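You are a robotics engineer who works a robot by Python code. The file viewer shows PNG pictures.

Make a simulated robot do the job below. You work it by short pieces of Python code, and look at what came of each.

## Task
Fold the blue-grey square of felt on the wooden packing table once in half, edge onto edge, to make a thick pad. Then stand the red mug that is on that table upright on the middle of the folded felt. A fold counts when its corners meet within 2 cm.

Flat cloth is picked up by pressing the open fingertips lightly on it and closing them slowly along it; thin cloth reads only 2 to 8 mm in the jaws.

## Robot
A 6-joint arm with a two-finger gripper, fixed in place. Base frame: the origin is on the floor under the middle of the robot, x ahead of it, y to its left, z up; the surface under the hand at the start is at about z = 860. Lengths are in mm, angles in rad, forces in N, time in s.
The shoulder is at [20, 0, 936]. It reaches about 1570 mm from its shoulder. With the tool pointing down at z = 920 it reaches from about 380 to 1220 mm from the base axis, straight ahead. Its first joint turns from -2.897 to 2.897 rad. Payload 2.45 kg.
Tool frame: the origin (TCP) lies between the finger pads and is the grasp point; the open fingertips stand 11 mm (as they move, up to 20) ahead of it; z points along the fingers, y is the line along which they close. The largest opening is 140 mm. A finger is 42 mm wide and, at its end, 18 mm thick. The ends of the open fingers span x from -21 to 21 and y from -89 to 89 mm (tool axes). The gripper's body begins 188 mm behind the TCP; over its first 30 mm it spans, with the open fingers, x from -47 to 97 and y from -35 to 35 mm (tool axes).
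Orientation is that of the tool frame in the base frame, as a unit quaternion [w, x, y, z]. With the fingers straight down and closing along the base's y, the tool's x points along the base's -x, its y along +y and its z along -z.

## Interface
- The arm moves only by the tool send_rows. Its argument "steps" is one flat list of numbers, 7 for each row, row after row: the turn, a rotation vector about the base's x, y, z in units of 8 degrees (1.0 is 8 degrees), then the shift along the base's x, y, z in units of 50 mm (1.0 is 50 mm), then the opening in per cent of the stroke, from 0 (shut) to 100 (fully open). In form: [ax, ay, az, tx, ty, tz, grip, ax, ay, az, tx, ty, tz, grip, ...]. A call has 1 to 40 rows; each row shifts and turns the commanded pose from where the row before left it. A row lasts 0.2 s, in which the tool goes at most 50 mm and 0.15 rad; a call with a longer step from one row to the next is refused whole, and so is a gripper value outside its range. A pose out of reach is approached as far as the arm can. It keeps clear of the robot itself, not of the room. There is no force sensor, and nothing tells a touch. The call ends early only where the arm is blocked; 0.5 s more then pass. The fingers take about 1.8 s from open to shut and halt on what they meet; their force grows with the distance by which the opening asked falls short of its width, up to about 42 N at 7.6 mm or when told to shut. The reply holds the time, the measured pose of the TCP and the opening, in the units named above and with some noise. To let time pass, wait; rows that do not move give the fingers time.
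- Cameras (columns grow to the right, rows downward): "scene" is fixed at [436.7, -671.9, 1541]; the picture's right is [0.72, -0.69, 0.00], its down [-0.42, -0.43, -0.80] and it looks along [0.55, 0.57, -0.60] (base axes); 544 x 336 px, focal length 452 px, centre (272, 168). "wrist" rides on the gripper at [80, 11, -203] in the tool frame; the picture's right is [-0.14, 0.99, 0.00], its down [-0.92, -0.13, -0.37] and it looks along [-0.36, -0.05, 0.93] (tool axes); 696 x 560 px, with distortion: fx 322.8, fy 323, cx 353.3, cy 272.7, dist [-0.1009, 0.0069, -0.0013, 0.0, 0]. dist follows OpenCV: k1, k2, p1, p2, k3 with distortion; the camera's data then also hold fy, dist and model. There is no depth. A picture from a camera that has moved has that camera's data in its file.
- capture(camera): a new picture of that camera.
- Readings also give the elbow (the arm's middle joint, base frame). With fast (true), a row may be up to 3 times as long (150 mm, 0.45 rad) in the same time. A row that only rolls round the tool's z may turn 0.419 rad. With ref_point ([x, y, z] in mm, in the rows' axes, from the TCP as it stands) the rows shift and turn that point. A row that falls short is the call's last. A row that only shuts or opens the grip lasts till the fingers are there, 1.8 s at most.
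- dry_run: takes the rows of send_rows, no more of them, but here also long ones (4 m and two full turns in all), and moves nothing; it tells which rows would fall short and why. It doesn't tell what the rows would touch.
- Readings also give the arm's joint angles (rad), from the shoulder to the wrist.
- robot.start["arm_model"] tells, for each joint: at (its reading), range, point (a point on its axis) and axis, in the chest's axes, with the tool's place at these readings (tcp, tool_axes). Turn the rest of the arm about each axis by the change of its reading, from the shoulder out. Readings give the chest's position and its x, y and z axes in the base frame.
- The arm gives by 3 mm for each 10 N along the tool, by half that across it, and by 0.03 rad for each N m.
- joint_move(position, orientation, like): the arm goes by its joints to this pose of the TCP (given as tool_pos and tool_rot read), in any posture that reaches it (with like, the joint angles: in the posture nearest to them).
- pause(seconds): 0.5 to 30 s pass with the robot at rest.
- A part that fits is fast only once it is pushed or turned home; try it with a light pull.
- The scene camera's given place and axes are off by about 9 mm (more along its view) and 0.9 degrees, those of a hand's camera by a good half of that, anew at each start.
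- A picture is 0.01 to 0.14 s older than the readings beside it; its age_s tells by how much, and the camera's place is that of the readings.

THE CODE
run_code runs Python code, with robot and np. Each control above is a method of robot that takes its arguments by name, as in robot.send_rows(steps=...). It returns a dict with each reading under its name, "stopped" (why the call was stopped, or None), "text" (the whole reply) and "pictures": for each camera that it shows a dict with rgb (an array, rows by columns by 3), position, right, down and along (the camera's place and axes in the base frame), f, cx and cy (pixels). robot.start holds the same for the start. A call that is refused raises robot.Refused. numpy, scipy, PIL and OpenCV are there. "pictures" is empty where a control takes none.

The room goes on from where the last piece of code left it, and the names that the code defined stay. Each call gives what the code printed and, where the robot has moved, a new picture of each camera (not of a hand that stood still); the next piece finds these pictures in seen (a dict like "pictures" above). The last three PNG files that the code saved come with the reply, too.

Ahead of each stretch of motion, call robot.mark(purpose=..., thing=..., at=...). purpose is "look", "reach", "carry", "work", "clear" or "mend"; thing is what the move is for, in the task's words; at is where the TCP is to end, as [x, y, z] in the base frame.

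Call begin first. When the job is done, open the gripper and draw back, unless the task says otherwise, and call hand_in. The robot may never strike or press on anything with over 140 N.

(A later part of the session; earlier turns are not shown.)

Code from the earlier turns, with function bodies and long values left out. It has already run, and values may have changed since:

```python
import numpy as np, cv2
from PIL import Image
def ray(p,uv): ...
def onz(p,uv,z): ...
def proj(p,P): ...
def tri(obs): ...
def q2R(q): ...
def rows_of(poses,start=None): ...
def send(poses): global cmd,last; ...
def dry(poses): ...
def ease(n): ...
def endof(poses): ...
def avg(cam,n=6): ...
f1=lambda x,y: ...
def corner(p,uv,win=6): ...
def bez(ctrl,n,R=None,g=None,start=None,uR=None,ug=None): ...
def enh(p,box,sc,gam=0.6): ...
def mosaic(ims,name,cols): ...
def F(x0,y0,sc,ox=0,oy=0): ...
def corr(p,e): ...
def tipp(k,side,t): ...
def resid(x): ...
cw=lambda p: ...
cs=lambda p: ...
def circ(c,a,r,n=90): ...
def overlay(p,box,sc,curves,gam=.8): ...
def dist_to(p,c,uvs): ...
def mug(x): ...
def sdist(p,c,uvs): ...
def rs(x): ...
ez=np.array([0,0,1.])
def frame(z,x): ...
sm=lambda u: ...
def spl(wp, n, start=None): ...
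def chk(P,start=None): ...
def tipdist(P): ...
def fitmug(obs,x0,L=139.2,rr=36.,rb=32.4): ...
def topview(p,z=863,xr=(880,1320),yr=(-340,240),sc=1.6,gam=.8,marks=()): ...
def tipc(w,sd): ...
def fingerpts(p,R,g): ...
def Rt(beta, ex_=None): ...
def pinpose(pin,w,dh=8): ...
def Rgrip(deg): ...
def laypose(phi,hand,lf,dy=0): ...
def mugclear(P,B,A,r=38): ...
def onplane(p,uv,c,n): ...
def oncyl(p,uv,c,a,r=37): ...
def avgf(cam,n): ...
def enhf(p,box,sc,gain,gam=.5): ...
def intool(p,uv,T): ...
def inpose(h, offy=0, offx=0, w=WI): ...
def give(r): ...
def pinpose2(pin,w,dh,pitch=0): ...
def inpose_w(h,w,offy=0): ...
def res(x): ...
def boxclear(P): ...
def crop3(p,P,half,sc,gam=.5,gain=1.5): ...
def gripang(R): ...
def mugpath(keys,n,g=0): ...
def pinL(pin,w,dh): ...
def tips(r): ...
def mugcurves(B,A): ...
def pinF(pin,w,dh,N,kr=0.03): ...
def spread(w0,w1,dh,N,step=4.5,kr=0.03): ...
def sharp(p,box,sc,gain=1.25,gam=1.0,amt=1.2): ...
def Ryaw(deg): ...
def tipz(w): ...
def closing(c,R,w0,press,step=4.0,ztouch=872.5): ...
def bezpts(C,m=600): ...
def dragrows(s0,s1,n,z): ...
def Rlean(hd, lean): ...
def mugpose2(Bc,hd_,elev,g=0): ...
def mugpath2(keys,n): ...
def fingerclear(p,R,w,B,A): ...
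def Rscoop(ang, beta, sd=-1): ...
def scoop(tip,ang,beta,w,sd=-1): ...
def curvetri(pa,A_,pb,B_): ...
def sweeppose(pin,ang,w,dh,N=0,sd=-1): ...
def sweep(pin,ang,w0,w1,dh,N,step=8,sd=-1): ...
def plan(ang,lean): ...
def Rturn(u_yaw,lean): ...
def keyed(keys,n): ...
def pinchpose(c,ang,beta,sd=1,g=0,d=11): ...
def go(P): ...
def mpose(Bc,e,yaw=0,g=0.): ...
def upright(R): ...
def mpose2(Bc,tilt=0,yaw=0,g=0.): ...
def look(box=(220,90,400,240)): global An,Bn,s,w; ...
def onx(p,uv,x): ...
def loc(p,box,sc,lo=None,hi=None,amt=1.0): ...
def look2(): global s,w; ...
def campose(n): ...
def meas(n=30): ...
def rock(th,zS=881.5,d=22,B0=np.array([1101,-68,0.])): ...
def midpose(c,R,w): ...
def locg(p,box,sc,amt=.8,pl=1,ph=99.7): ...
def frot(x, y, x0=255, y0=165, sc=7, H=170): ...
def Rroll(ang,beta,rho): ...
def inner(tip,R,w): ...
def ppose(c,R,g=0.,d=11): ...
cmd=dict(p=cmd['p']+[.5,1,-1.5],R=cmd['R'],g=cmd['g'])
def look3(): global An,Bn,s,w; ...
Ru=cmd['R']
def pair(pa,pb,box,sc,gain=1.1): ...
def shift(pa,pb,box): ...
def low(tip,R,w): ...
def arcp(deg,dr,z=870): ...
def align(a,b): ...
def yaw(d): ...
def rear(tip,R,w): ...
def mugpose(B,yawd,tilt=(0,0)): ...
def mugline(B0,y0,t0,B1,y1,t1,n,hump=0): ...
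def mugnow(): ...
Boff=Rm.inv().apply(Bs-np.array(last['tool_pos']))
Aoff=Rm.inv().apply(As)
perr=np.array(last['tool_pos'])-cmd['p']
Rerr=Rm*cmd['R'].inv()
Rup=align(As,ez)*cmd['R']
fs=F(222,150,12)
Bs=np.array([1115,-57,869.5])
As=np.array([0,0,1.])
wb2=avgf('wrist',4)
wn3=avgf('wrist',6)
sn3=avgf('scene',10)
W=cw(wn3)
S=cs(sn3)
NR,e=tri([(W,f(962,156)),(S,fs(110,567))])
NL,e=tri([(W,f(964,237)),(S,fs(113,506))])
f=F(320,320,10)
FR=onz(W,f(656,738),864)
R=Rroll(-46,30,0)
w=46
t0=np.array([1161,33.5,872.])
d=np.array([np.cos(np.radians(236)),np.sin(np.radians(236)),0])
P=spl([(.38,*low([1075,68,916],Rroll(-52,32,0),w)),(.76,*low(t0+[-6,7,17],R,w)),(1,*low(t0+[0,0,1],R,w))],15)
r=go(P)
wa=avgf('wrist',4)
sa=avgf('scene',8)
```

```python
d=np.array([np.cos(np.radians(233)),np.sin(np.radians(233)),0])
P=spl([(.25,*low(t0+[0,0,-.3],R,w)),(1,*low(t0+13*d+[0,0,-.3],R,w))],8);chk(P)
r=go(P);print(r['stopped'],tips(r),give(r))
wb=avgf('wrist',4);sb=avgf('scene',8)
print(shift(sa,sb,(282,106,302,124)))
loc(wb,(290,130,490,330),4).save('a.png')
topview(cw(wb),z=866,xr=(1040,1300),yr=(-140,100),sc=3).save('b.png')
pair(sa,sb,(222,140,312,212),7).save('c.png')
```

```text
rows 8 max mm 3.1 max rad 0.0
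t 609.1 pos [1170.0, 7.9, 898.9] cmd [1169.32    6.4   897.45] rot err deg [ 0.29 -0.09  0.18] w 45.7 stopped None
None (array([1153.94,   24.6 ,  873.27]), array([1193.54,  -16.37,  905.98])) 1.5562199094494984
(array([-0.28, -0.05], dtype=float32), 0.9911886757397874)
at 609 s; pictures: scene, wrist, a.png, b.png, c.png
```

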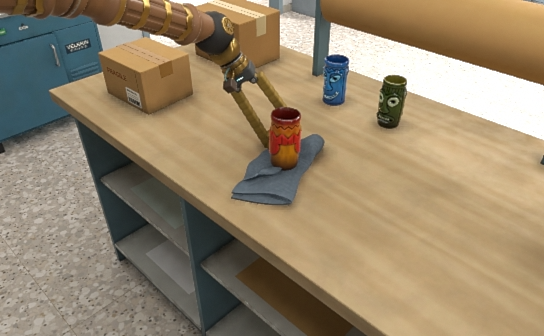

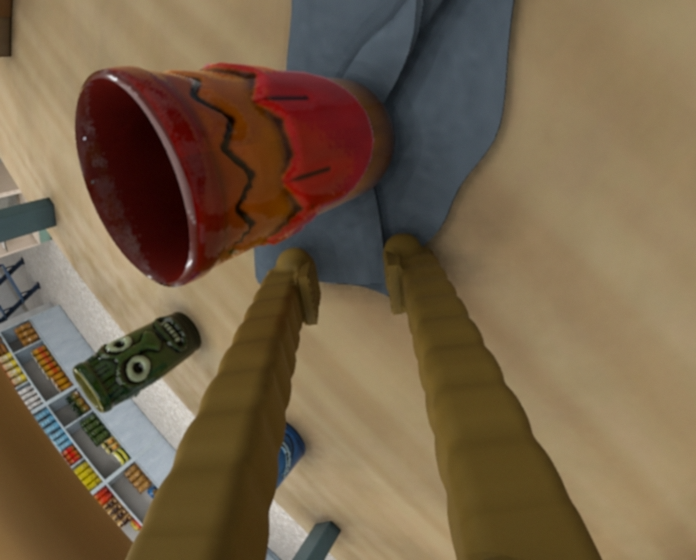

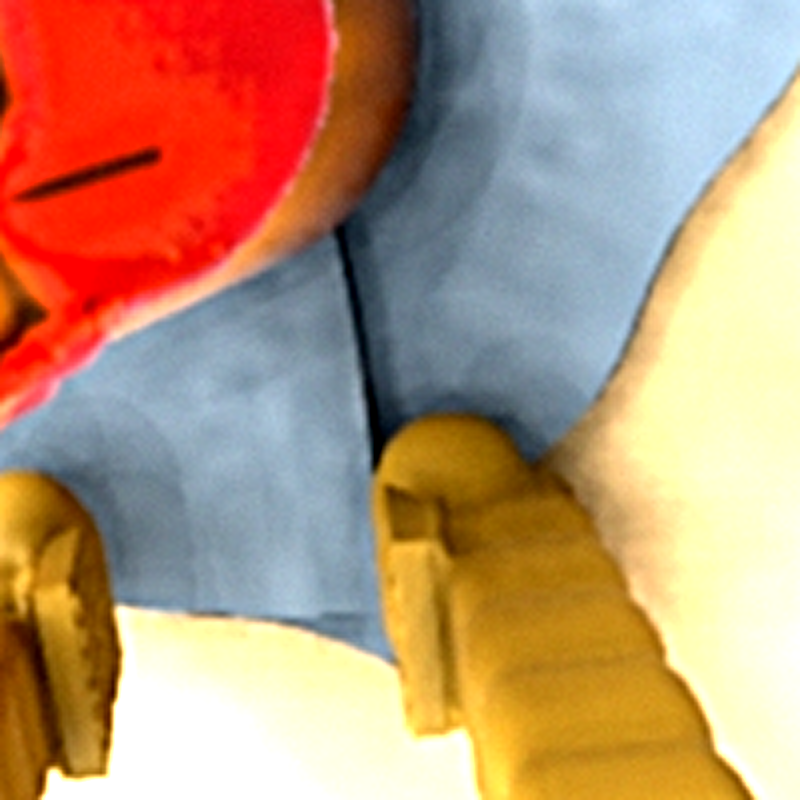

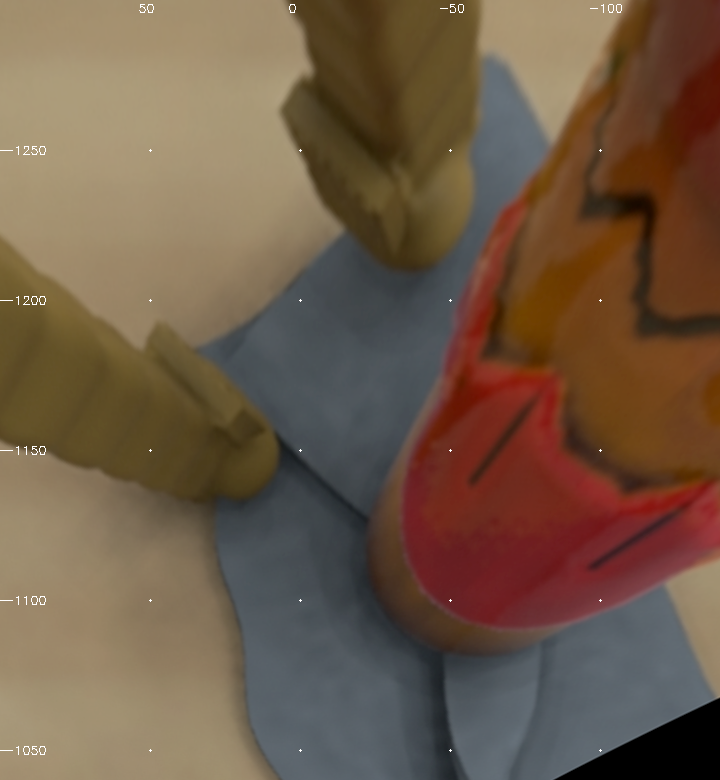

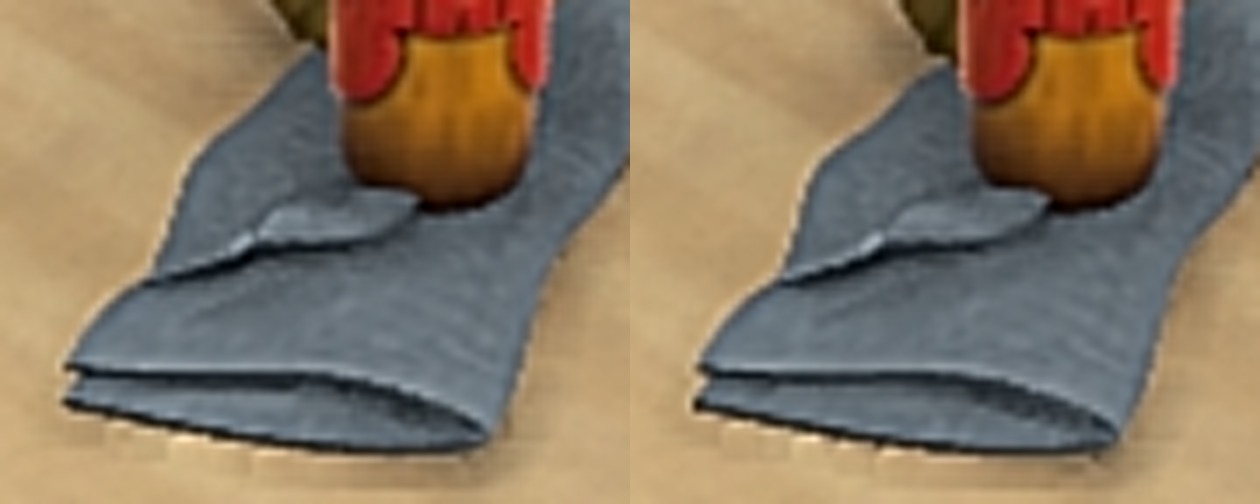

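```python
t1=t0+13*d+[0,0,-.3];d2=np.array([np.cos(np.radians(212)),np.sin(np.radians(212)),0]);t2=t1+5*d2
print(fingerclear(*low(t2,R,w)[:2],w,Bs,As))
P=spl([(1,*low(t2,R,w))],3)
r=go(P);print(r['stopped'],tips(r),give(r))
sb2=avgf('scene',6)
R2=Rroll(-56,32,0);tH=np.array([1112,84,922.])
robot.mark(purpose='clear',thing='lower far corner of the felt',at=list(map(float,low(tH,R2,w)[0])))
P=spl([(.35,*low(t2+[-1,2,13],R,w)),(1,*low(tH,R2,w))],9);chk(P)
r=go(P);print(r['stopped'],tips(r))
wc=avgf('wrist',6);sc_=avgf('scene',8)
print(shift(sa,sc_,(282,106,302,124)))
topview(cw(wc),z=866,xr=(920,1300),yr=(-180,100),sc=2.6).save('a.png')
loc(wc,(290,210,390,310),9).save('b.png')
pair(sa,sc_,(222,140,312,212),7).save('c.png')
```

```text
[(np.float64(17.7), 72), (np.float64(29.6), 11)]
t 609.9 pos [1166.2, 6.1, 898.2] cmd [1165.08    3.75  897.45] rot err deg [ 0.01 -0.08  0.17] w 45.7 stopped None
None (array([1150.14,   22.68,  872.5 ]), array([1189.74,  -18.14,  905.4 ])) 1.1026679833233273
rows 9 max mm 19.4 max rad 0.044
t 612.1 pos [1126.8, 66.5, 947.8] cmd [1124.48   65.49  948.55] rot err deg [-0.12 -0.28  0.2 ] w 45.7 stopped None
None (array([1114.46,   84.8 ,  921.23]), array([1145.6 ,   38.79,  956.29]))
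(array([-0.18, -0.08], dtype=float32), 0.984790470148707)
at 612 s; pictures: scene, wrist, a.png, b.png, c.png
```

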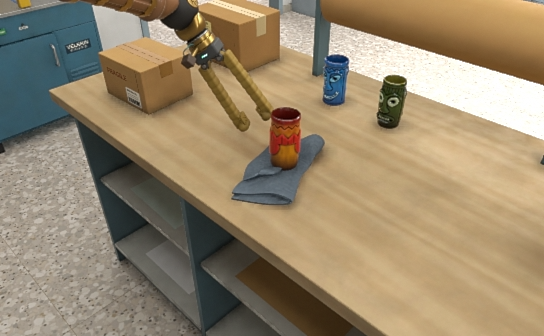

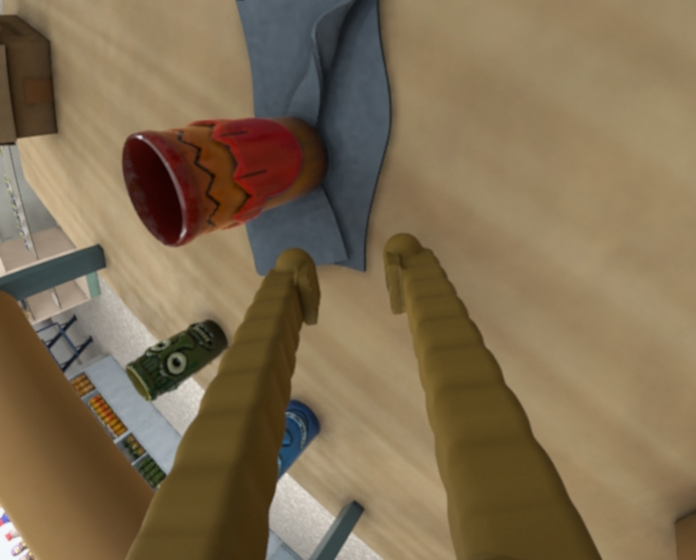

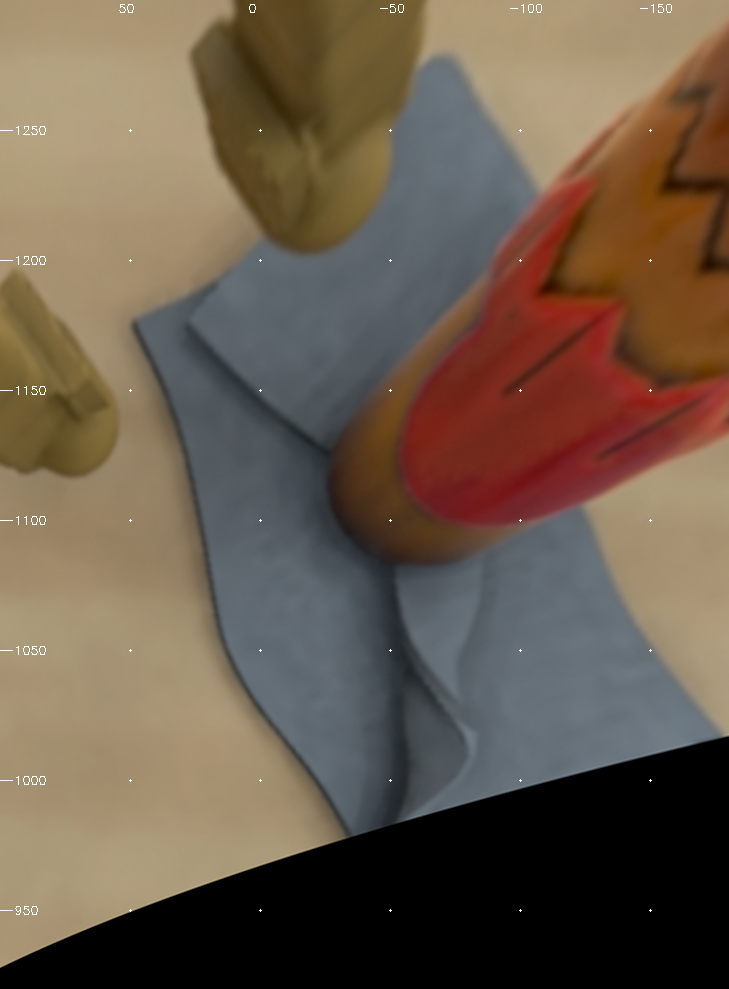

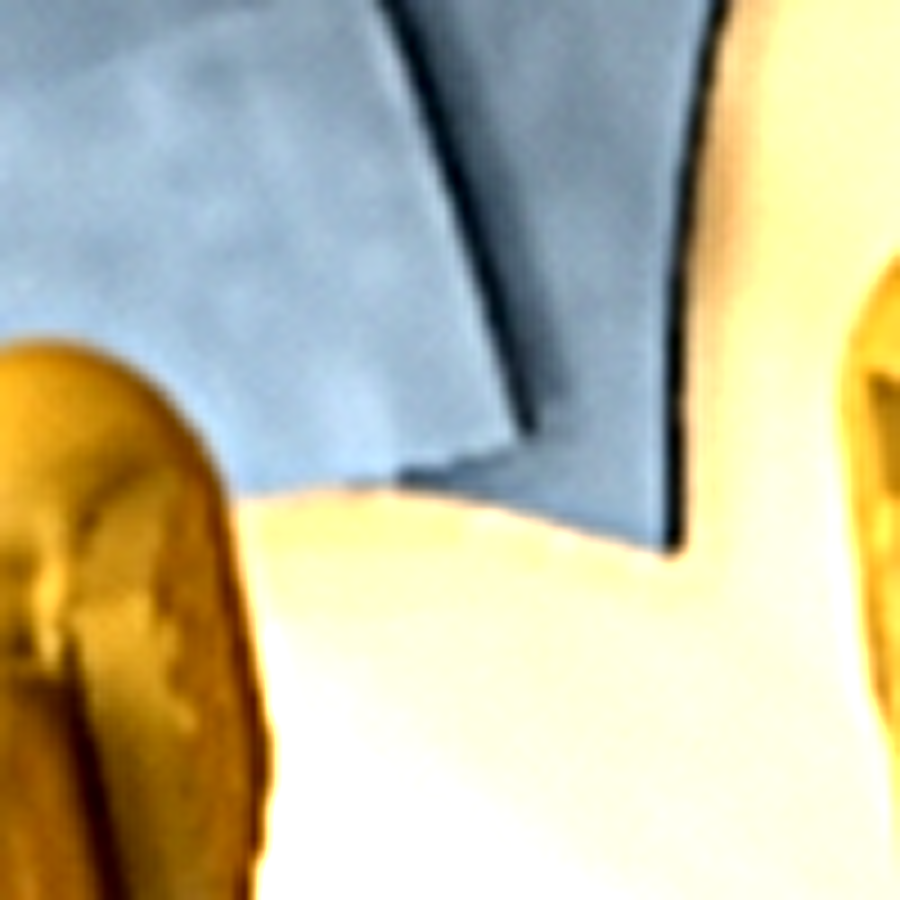

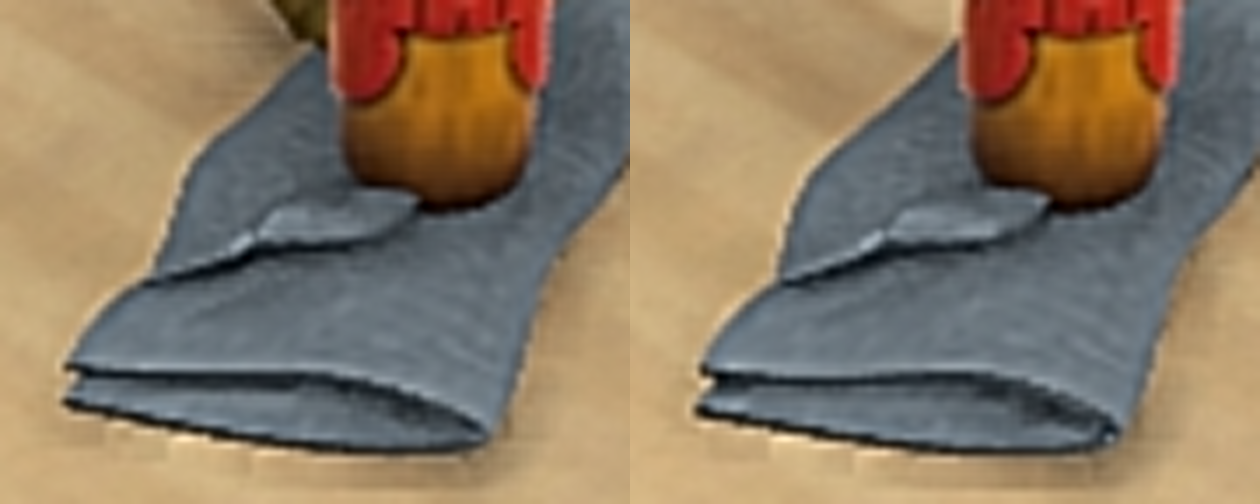

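```python
W=cw(wc);S=cs(sc_);f=F(290,210,9)
FR=onz(W,f(676,553),864);print(FR.round(1))
for z in(868,869.5,871,873):
    FL=onz(W,f(530,436),z);print(FL.round(1),(FR-FL).round(1),np.linalg.norm(FR-FL).round(1))
print(W['position'], Ru.as_matrix().round(2))
loc(sc_,(280,120,340,180),14).save('a.png')
loc(wc,(230,170,380,300),6).save('b.png')
loc(wa,(230,170,410,310),6).save('c.png')
```

```text
[1177.5   48.7  864. ]
[1173.8   29.4  868. ] [ 3.8 19.3 -4. ] 20.0
[1172.7   30.   869.5] [ 4.9 18.7 -5.5] 20.1
[1171.5   30.5  871. ] [ 6.  18.2 -7. ] 20.4
[1170.1   31.2  873. ] [ 7.5 17.5 -9. ] 21.0
[ 995.44  115.67 1107.85] [[ 0.21 -0.95  0.24]
 [-0.62 -0.32 -0.71]
 [ 0.75  0.   -0.66]]
at 612 s; pictures: a.png, b.png, c.png
```

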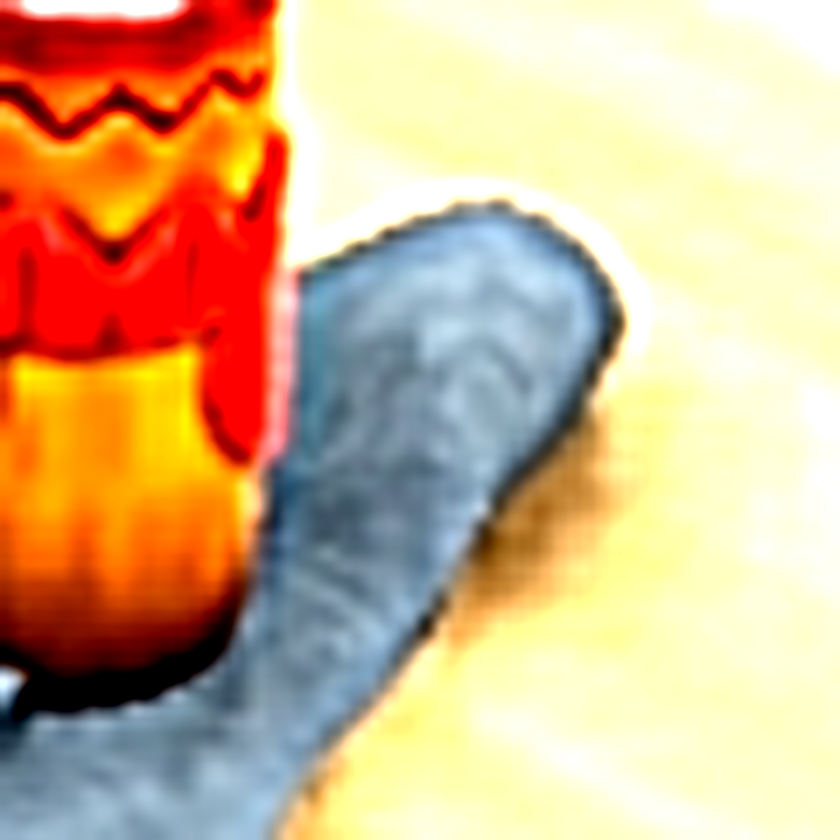

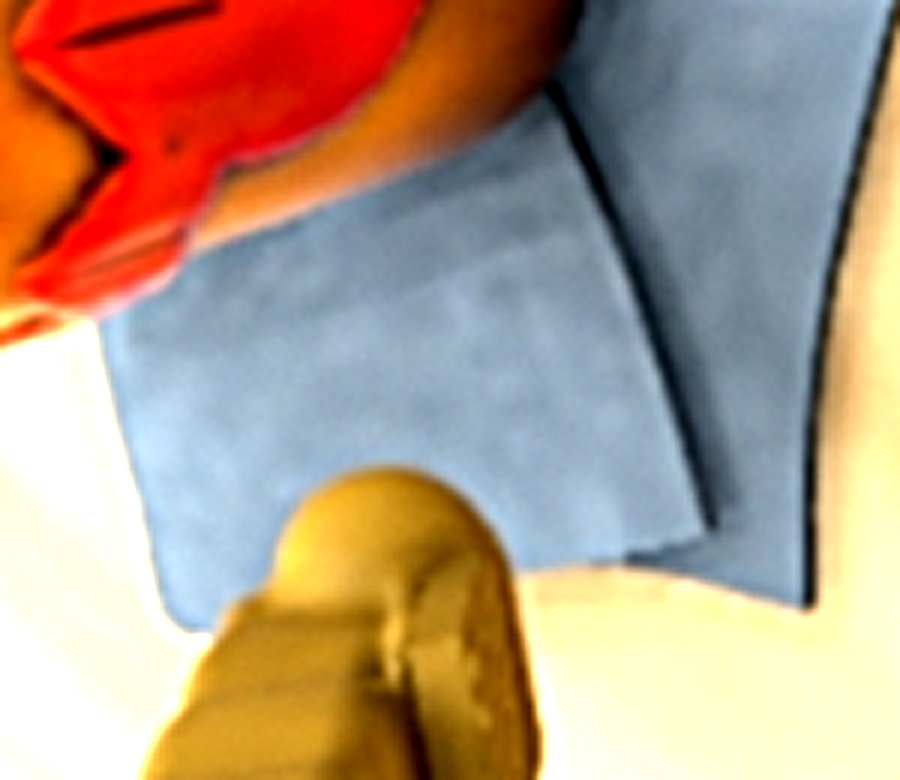

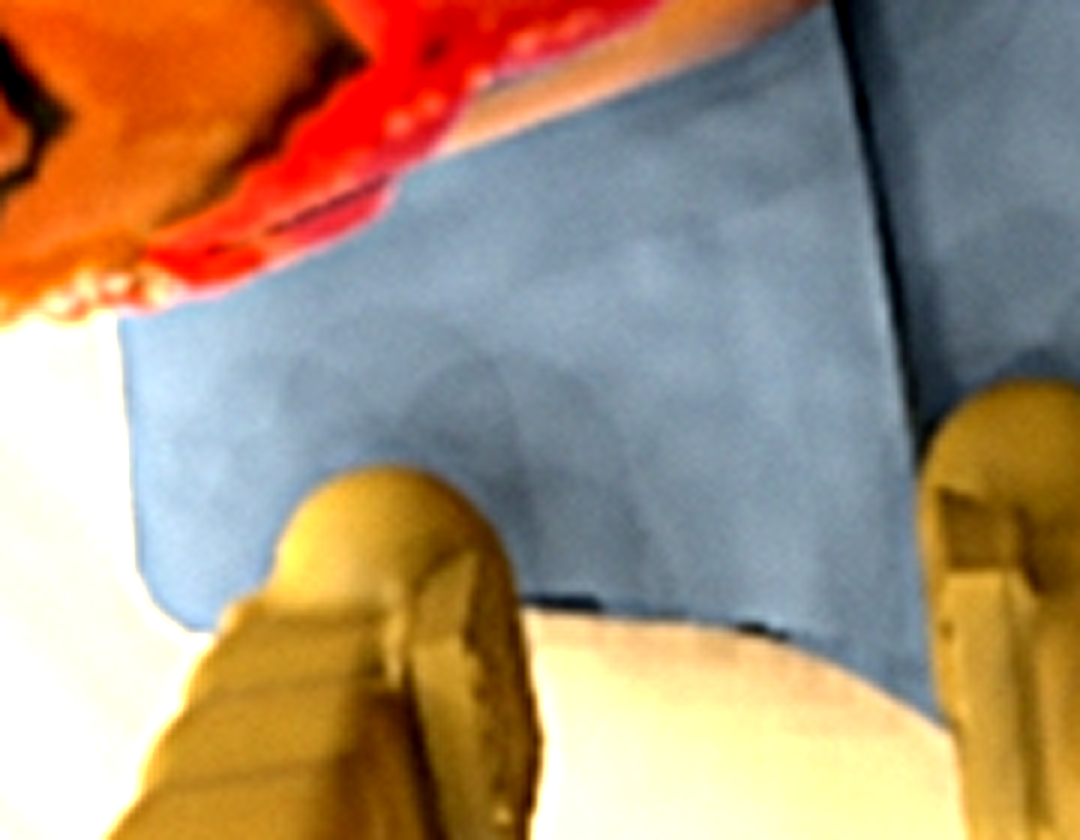

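```python
f1=F(280,120,14);f2=F(230,170,6)
curvetri(S,[f1(*uv) for uv in [(302,272),(350,252),(400,232),(480,205),(550,222),(600,275),(622,320)]],W,[f2(*uv) for uv in [(712,527),(630,552),(520,572),(365,603),(210,633),(185,630),(168,612),(160,580)]])
print([onz(W,f2(*uv),871).round(1).tolist() for uv in [(555,88),(600,190),(650,330),(690,450)]])
print(onz(S,f1(590,400),863),onz(S,f1(500,500),863))
print(tips(last))
```

```text
[1222.8  -17.   873.8] 0.2 2.8
[1228.5  -24.   878.9] 0.2 3.1
[1234.5  -31.3  883.9] 0.2 3.5
[1234.4  -50.4  898.4] 0.0 6.9
[1254.1  -52.1  886.2] 0.1 5.0
[1266.2  -55.9  870.2] 0.0 3.9
[1272.5  -57.2  857. ] 0.2 3.7
[[1122.8, -22.7, 871.0], [1132.8, -9.5, 871.0], [1148.0, 7.1, 871.0], [1161.7, 21.3, 871.0]]
[1239.93  -75.52  863.  ] [1202.63  -84.52  863.  ]
(array([1114.46,   84.8 ,  921.23]), array([1145.6 ,   38.79,  956.29]))
at 612 s; pictures: none, as the robot has not moved
```

```python
print(Boff,Aoff,perr,Rerr.as_rotvec(),(Rup*Ru.inv()).as_rotvec())
sharp(sc_,(262,100,312,176),12,1.3).save('a.png')
sharp(wc,(110,100,340,260),5,1.6).save('b.png')
```

```text
[-57.38   1.22  52.95] [ 0.74 -0.02 -0.68] [ 1.03 -1.08 -1.1 ] [0.   0.   0.01] [ 0.03 -0.01 -0.12]
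at 612 s; pictures: a.png, b.png
```

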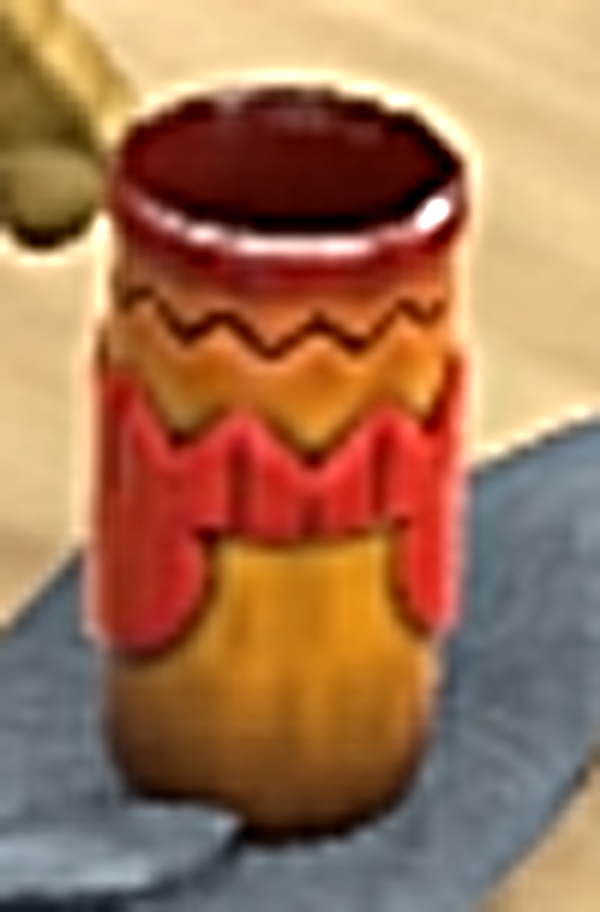

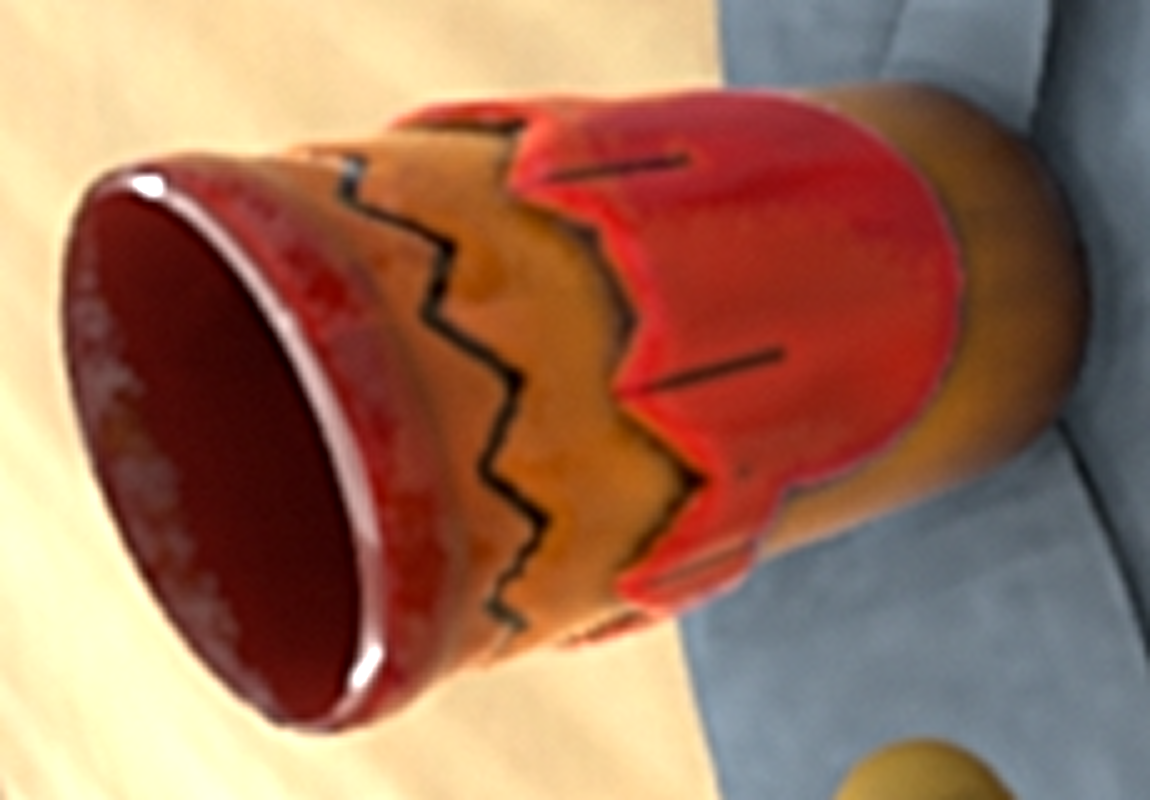

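```python
f1=F(262,100,12);f2=F(110,100,5)
obs=[(S,'rim',[f1(*u) for u in [(110,180),(150,122),(220,92),(290,85),(380,105),(445,150),(465,190)]],1.5),
(S,'base',[f1(*u) for u in [(290,840),(350,828),(400,795)]],1),
(W,'rim',[f2(*u) for u in [(100,180),(63,280),(75,400),(130,550),(220,680),(290,725)]],1),
(W,'base',[f2(*u) for u in [(1020,140),(1070,215),(1092,310),(1070,390)]],1)]
Bs,As=fitmug(obs,np.r_[1115,-57,869.5,0,0,1])
print(np.degrees(np.arcsin(As[:2])).round(1))
Rc=q2R(last['tool_rot']);pc=np.array(last['tool_pos'])
for yd in(-10,0,10,20,30):
    Rg=align(ez,As)*yaw(yd)*Ru;pg=Bs+77*As
    out=[]
    for X in (FR,np.array([1172,30,870.]),np.array([934,-55,865.]),np.array([944,-45,870.])):
        Xc=pc+Rc.apply(Rg.inv().apply(X-pg));out.append(proj(W,Xc)[0].round().tolist())
    print(yd,out)
```

```text
base [1113.37  -55.89  870.33] axis [0.034, 0.016, 0.999] elev 87.9 rin 31.5 [ 0.   -1.   -0.8   0.22  0.56 -0.16 -1.22 -0.3  -0.77 -0.8  -0.9  -0.74
  0.33  0.41  0.18  0.02 -1.05 -0.23 -0.16  0.53 -0.59  0.  ]
[1.9 0.9]
-10 [[272.0, 443.0], [280.0, 418.0], [565.0, 326.0], [559.0, 335.0]]
0 [[254.0, 424.0], [266.0, 402.0], [568.0, 362.0], [560.0, 370.0]]
10 [[241.0, 402.0], [255.0, 383.0], [565.0, 399.0], [554.0, 406.0]]
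20 [[232.0, 380.0], [248.0, 364.0], [554.0, 436.0], [541.0, 441.0]]
30 [[228.0, 356.0], [245.0, 344.0], [535.0, 472.0], [520.0, 474.0]]
at 612 s; pictures: none, as the robot has not moved
```

```python
Rg=align(ez,As)*yaw(-10)*Ru;pg=Bs+77*As;zg=Rg.apply([0,0,1])
print(np.degrees((Rg*cmd['R'].inv()).magnitude()))
P=spl([(.66,pg-88*zg+[0,10,-8],Rg,104/1.4),(1,pg-2*zg,Rg,104/1.4)],24);chk(P)
cl=[min(c[0] for c in fingerclear(p,R_,g*1.4,Bs,As)) for p,R_,g in P];print(cl)
print([round(min((p+R_.apply(tipc(g*1.4,s)))[2] for s in(1,-1))) for p,R_,g in P])
print(robot.dry_run(steps=rows_of(P)[0])['text'])
```

```text
75.52492732283315
rows 24 max mm 15.5 max rad 0.124
[np.float64(38.6), np.float64(38.0), np.float64(37.2), np.float64(36.5), np.float64(37.2), np.float64(38.4), np.float64(40.1), np.float64(41.5), np.float64(43.4), np.float64(45.5), np.float64(47.4), np.float64(48.7), np.float64(49.2), np.float64(47.4), np.float64(44.2), np.float64(41.2), np.float64(36.8), np.float64(30.9), np.float64(24.9), np.float64(18.4), np.float64(14.2), np.float64(11.6), np.float64(9.7), np.float64(9.1)]
[922, 924, 925, 928, 932, 936, 942, 948, 955, 963, 971, 978, 985, 990, 990, 990, 987, 981, 974, 965, 957, 949, 944, 942]
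every row is in reach
at 612 s; pictures: scene, wrist
```

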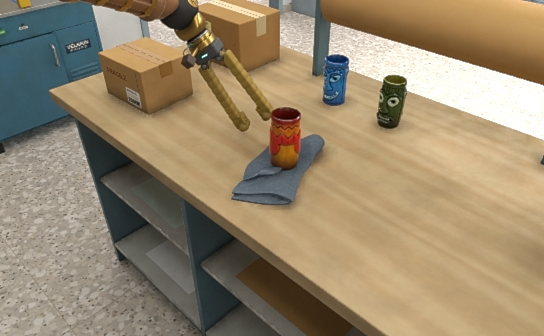

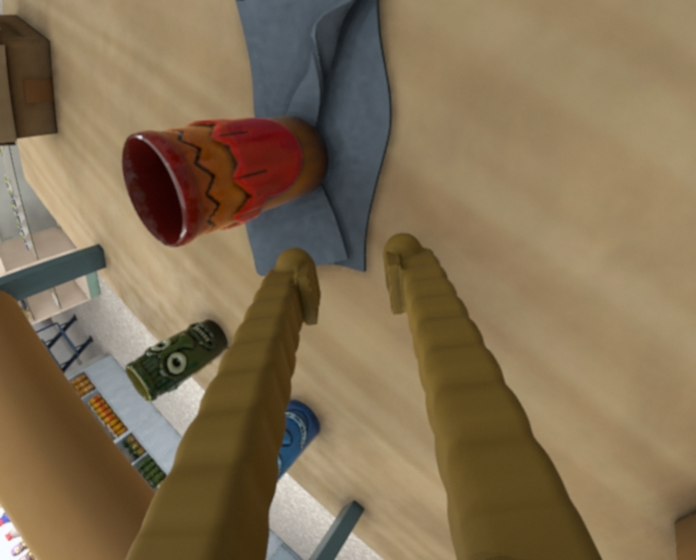

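```python
robot.mark(purpose='reach',thing='red mug',at=list(map(float,pg)))
P=spl([(.66,pg-88*zg+[0,10,-8],Rg,104/1.4),(1,pg,Rg,104/1.4)],22);chk(P)
r=go(P);print(r['stopped'])
wg=avgf('wrist',6);sg=avgf('scene',8)
print(shift(sc_,sg,(282,106,302,124)))
overlay(cw(wg),(130,100,630,500),2,mugcurves(Bs,As)+[np.array([t]) for t in tips(r)]).save('a.png')
print(fingerclear(np.array(r['tool_pos']),q2R(r['tool_rot']),r['width'],Bs,As))
print(q2R(r['tool_rot']).inv().apply(Bs+77*As-np.array(r['tool_pos'])))
```

```text
rows 22 max mm 17.0 max rad 0.136
t 616.8 pos [1115.0, -54.2, 945.6] cmd [1115.96  -54.66  947.28] rot err deg [0.54 0.26 0.03] w 103.7 stopped None
None
(array([ 0.01, -0.03], dtype=float32), 0.980098973945321)
[(np.float64(7.7), 99), (np.float64(9.2), 99)]
[ 1.68 -0.81 -0.67]
at 617 s; pictures: scene, wrist, a.png
```

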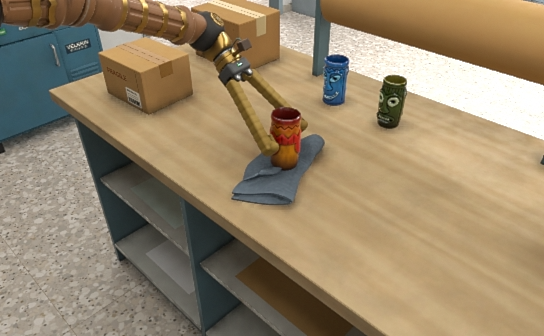

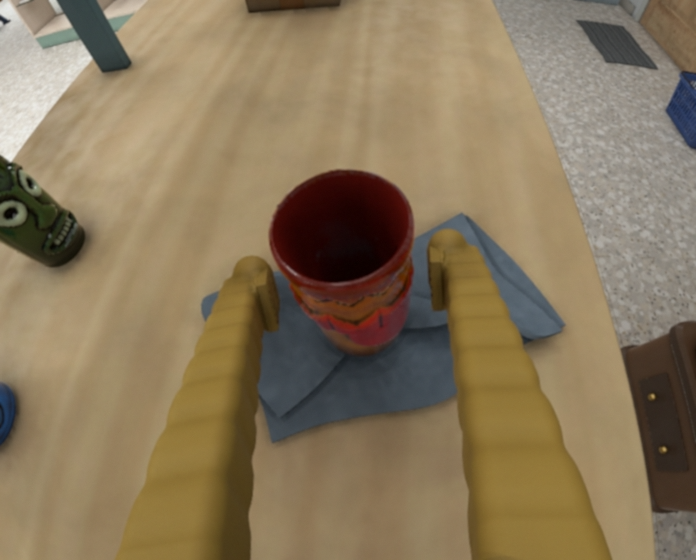

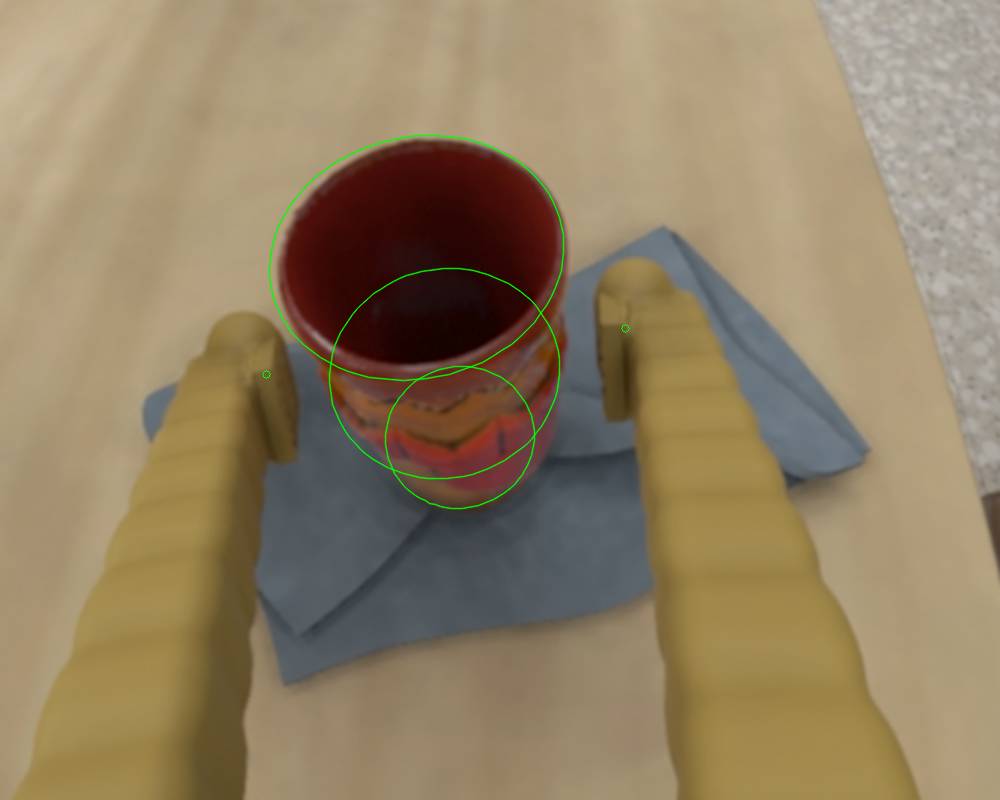

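```python
def quad(pw,ps,name='a.png'):
    a=loc(pw,(240,370,340,460),7);b=loc(pw,(500,280,590,370),7);c=loc(ps,(224,176,266,208),14)
    im=Image.new('RGB',(a.width+b.width,a.height+c.height));im.paste(a,(0,0));im.paste(b,(a.width,0));im.paste(c,(0,a.height))
    im.paste(sharp(ps,(262,100,312,176),5),(c.width+20,a.height));im.save(name)
quad(wg,sg,'a.png')
P=[(pg,Rg,g/1.4) for g in (92,84,79,75,70)]+[(pg,Rg,0.)]
r=go(P);print(r['stopped'],r['width'])
wh=avgf('wrist',6);sh=avgf('scene',8)
print(shift(sg,sh,(282,106,302,124)))
quad(wh,sh,'b.png')
```

```text
t 619.2 pos [1115.4, -55.3, 946.5] cmd [1115.96  -54.66  947.28] rot err deg [0.19 0.09 0.11] w 76.3 stopped None
None 76.3
(array([ 0.24, -0.19], dtype=float32), 0.9673927728073363)
at 619 s; pictures: scene, wrist, a.png, b.png
```

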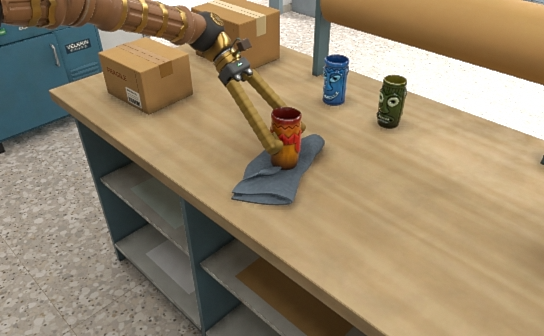

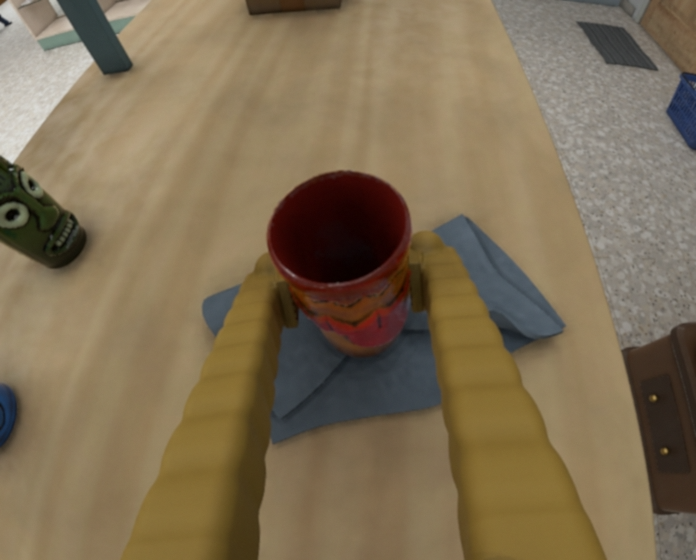

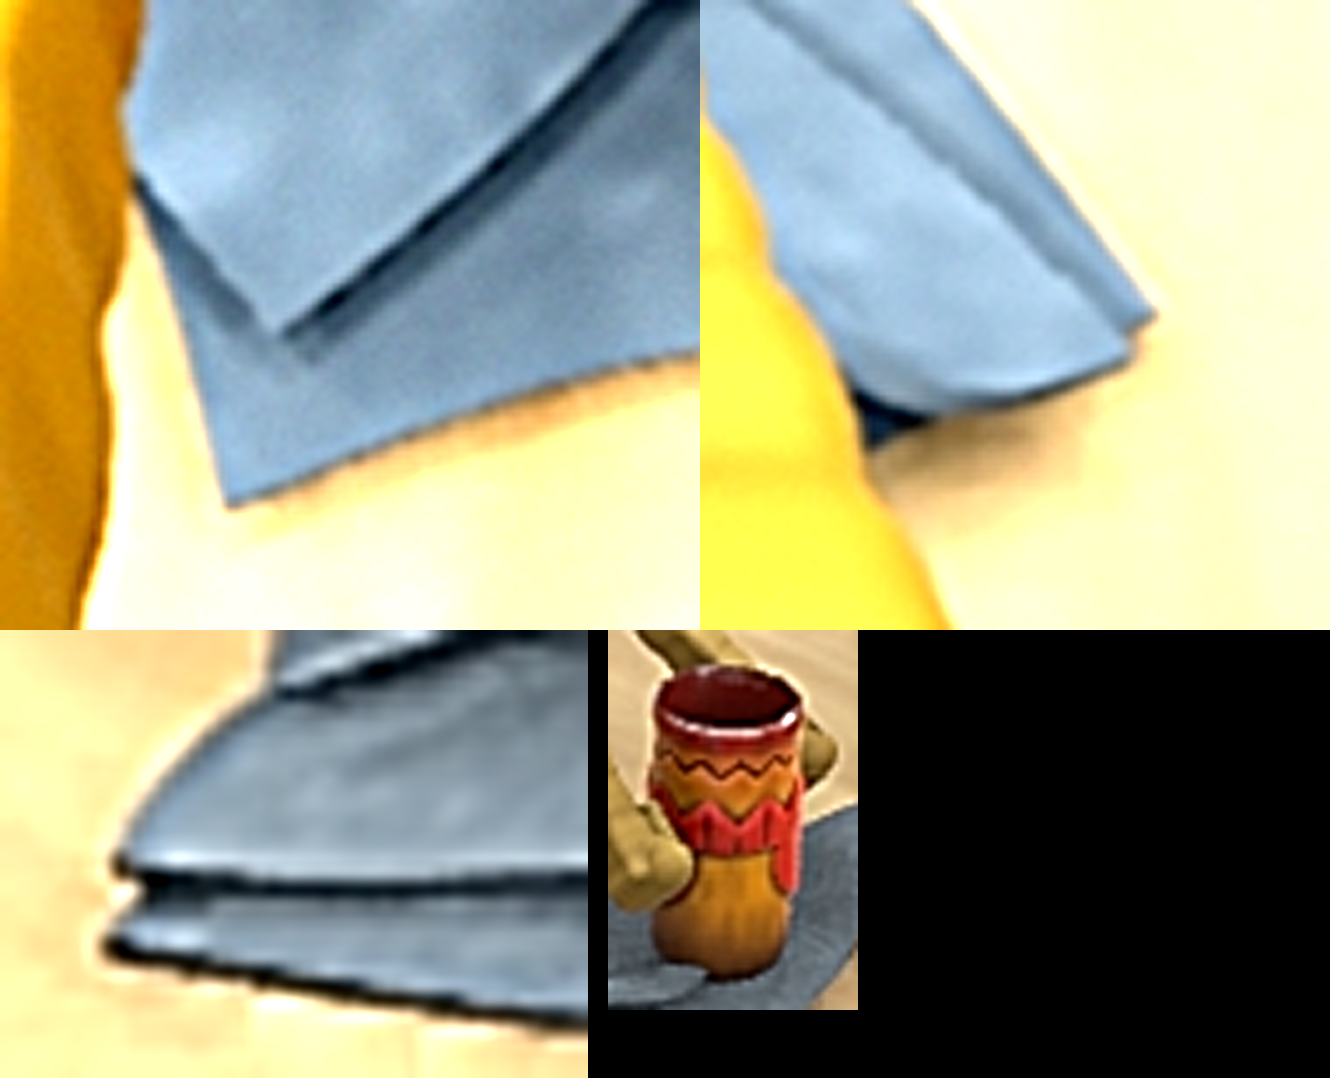

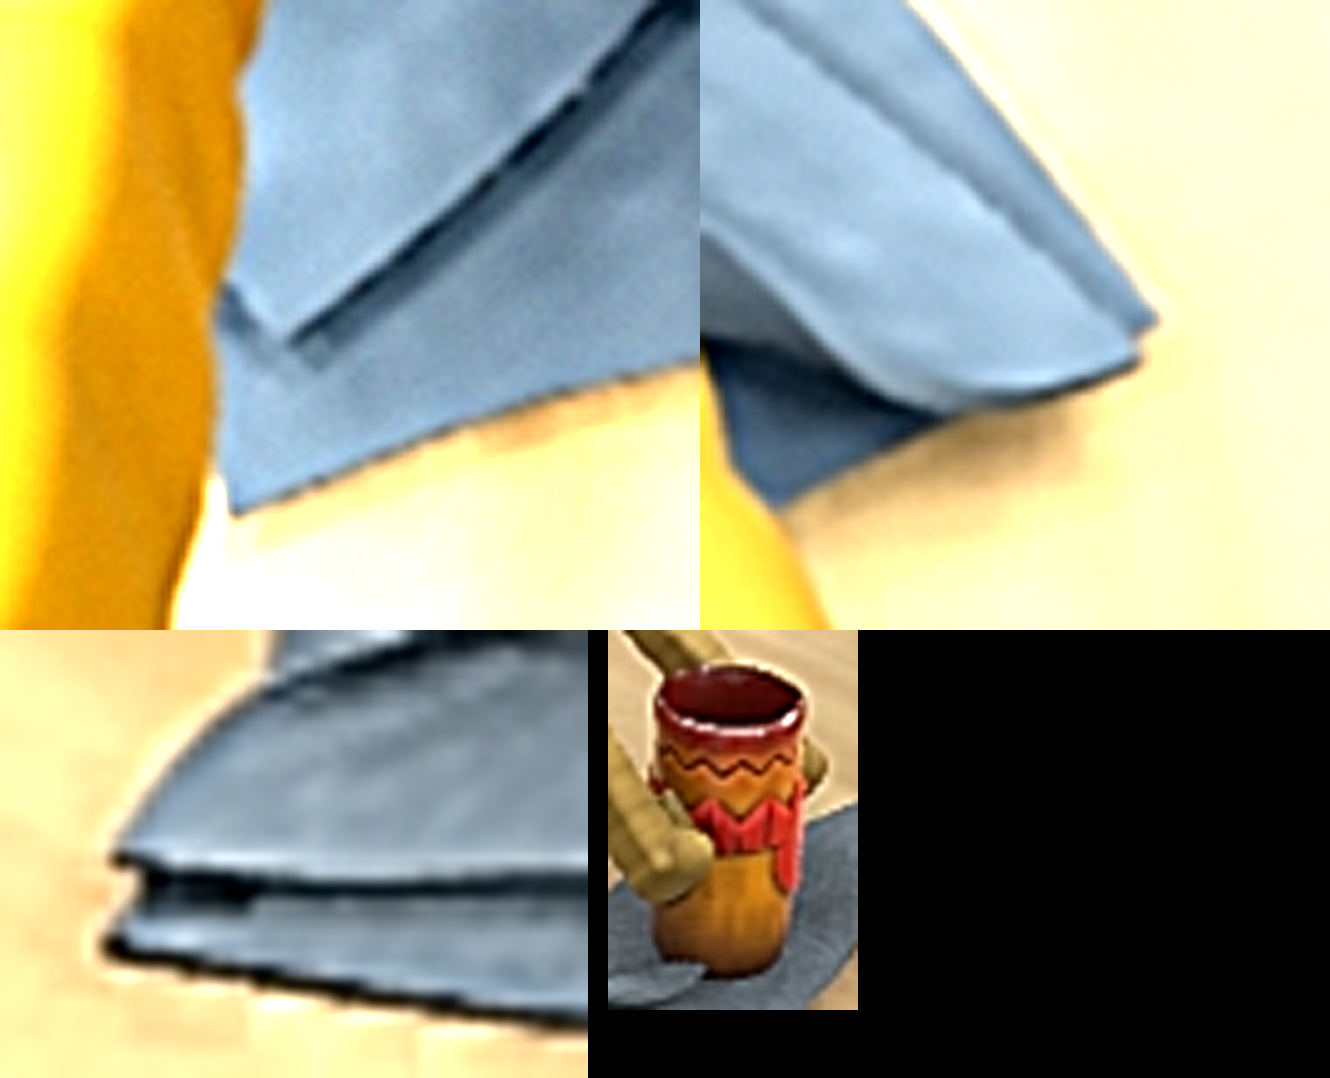

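```python
fa=F(240,370,7);fb=F(500,280,7,700,0);fc=F(224,176,14,0,630)
def gaps(pw,ps,fr,fl,nr,nl,snr,snl,zl=871):
    W_=cw(pw);S_=cs(ps)
    FR=onz(W_,fa(*fr),864.5);FL=onz(W_,fa(*fl),zl)
    NR=tri([(W_,fb(*nr)),(S_,fc(*snr))])[0];NL=tri([(W_,fb(*nl)),(S_,fc(*snl))])[0]
    print('FR',FR.round(1),'FL',FL.round(1),(FR-FL).round(1),np.linalg.norm(FR-FL).round(1))
    print('NR',NR.round(1),'NL',NL.round(1),(NL-NR).round(1),np.linalg.norm(NL-NR).round(1))
gaps(wg,sg,(228,510),(281,342),(1159,316),(1132,355),(102,944),(110,864))
gaps(wh,sh,(235,518),(287,349),(1162,321),(1142,361),(102,944),(110,857))
print(tri([(cw(wg),fa(281,342)),(cw(wc),F(290,210,9)(530,436))]),tri([(cw(wg),fa(228,510)),(cw(wc),F(290,210,9)(676,553))]))
Rm=q2R(last['tool_rot']);pm=np.array(last['tool_pos'])
Boff=Rm.inv().apply(Bs+[0.3,0,0.2]-pm);A1=As+np.array([0.004,-0.002,0]);A1/=np.linalg.norm(A1);Aoff=Rm.inv().apply(A1)
perr=pm-cmd['p'];Rerr=Rm*cmd['R'].inv();Rup=align(A1,ez)*cmd['R']
mugnow();print(mugpose(Bs,0,np.degrees(np.arcsin(A1[:2]))),cmd)
```

```text
FR [1175.4   49.2  864.5] FL [1170.2   31.2  871. ] [ 5.2 18.  -6.5] 19.8
NR [933.1 -56.3 865.5] NL [942.1 -48.7 872.8] [9.  7.6 7.3] 13.9
FR [1174.5   49.4  864.5] FL [1169.4   31.3  871. ] [ 5.1 18.  -6.5] 19.8
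NR [933.2 -56.2 865.4] NL [942.2 -48.3 874. ] [9.1 8.  8.6] 14.8
(array([1169.47,   31.39,  873.68]), [np.float64(0.11492330197998574), np.float64(0.11492330198015678)]) (array([1174.7 ,   49.39,  867.47]), [np.float64(0.3528871918129368), np.float64(0.3528871918127643)])
mug [1113.7  -55.9  870.5] [2.2 0.8] w 76.3
(array([1115.66,  -54.66,  947.08]), Rotation.from_matrix(array([[ 0.13, -0.99,  0.1 ],
                            [-0.64, -0.15, -0.76],
                            [ 0.76,  0.04, -0.65]])), 0.0) {'p': array([1115.96,  -54.66,  947.28]), 'R': Rotation.from_matrix(array([[ 0.13, -0.99,  0.1 ],
                            [-0.64, -0.15, -0.76],
                            [ 0.76,  0.04, -0.65]])), 'g': 0.0}
at 619 s; pictures: none, as the robot has not moved
```

```python
B0=np.array([1113.7,-55.9,870.5]);dm=np.array([np.cos(np.radians(70)),np.sin(np.radians(70)),0])
B1=B0+8*dm+[0,0,3]
robot.mark(purpose='carry',thing='red mug',at=list(map(float,mugpose(B1,0,(1.2,.4))[0])))
P=spl([(.4,*mugpose(B0+1*dm+[0,0,3],0,(1.8,.6))),(1,*mugpose(B1,0,(1.2,.4)))],8);chk(P)
r=go(P);print(r['stopped']);mugnow()
wi=avgf('wrist',6);si=avgf('scene',8)
quad(wi,si,'a.png')
```

```text
rows 8 max mm 1.9 max rad 0.003
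t 621.2 pos [1118.5, -47.4, 948.6] cmd [1117.46  -47.69  950.27] rot err deg [0.04 0.16 0.08] w 76.3 stopped None
None
mug [1117.9  -47.7  872.6] [1.3 0.6] w 76.3
at 621 s; pictures: scene, wrist, a.png
```

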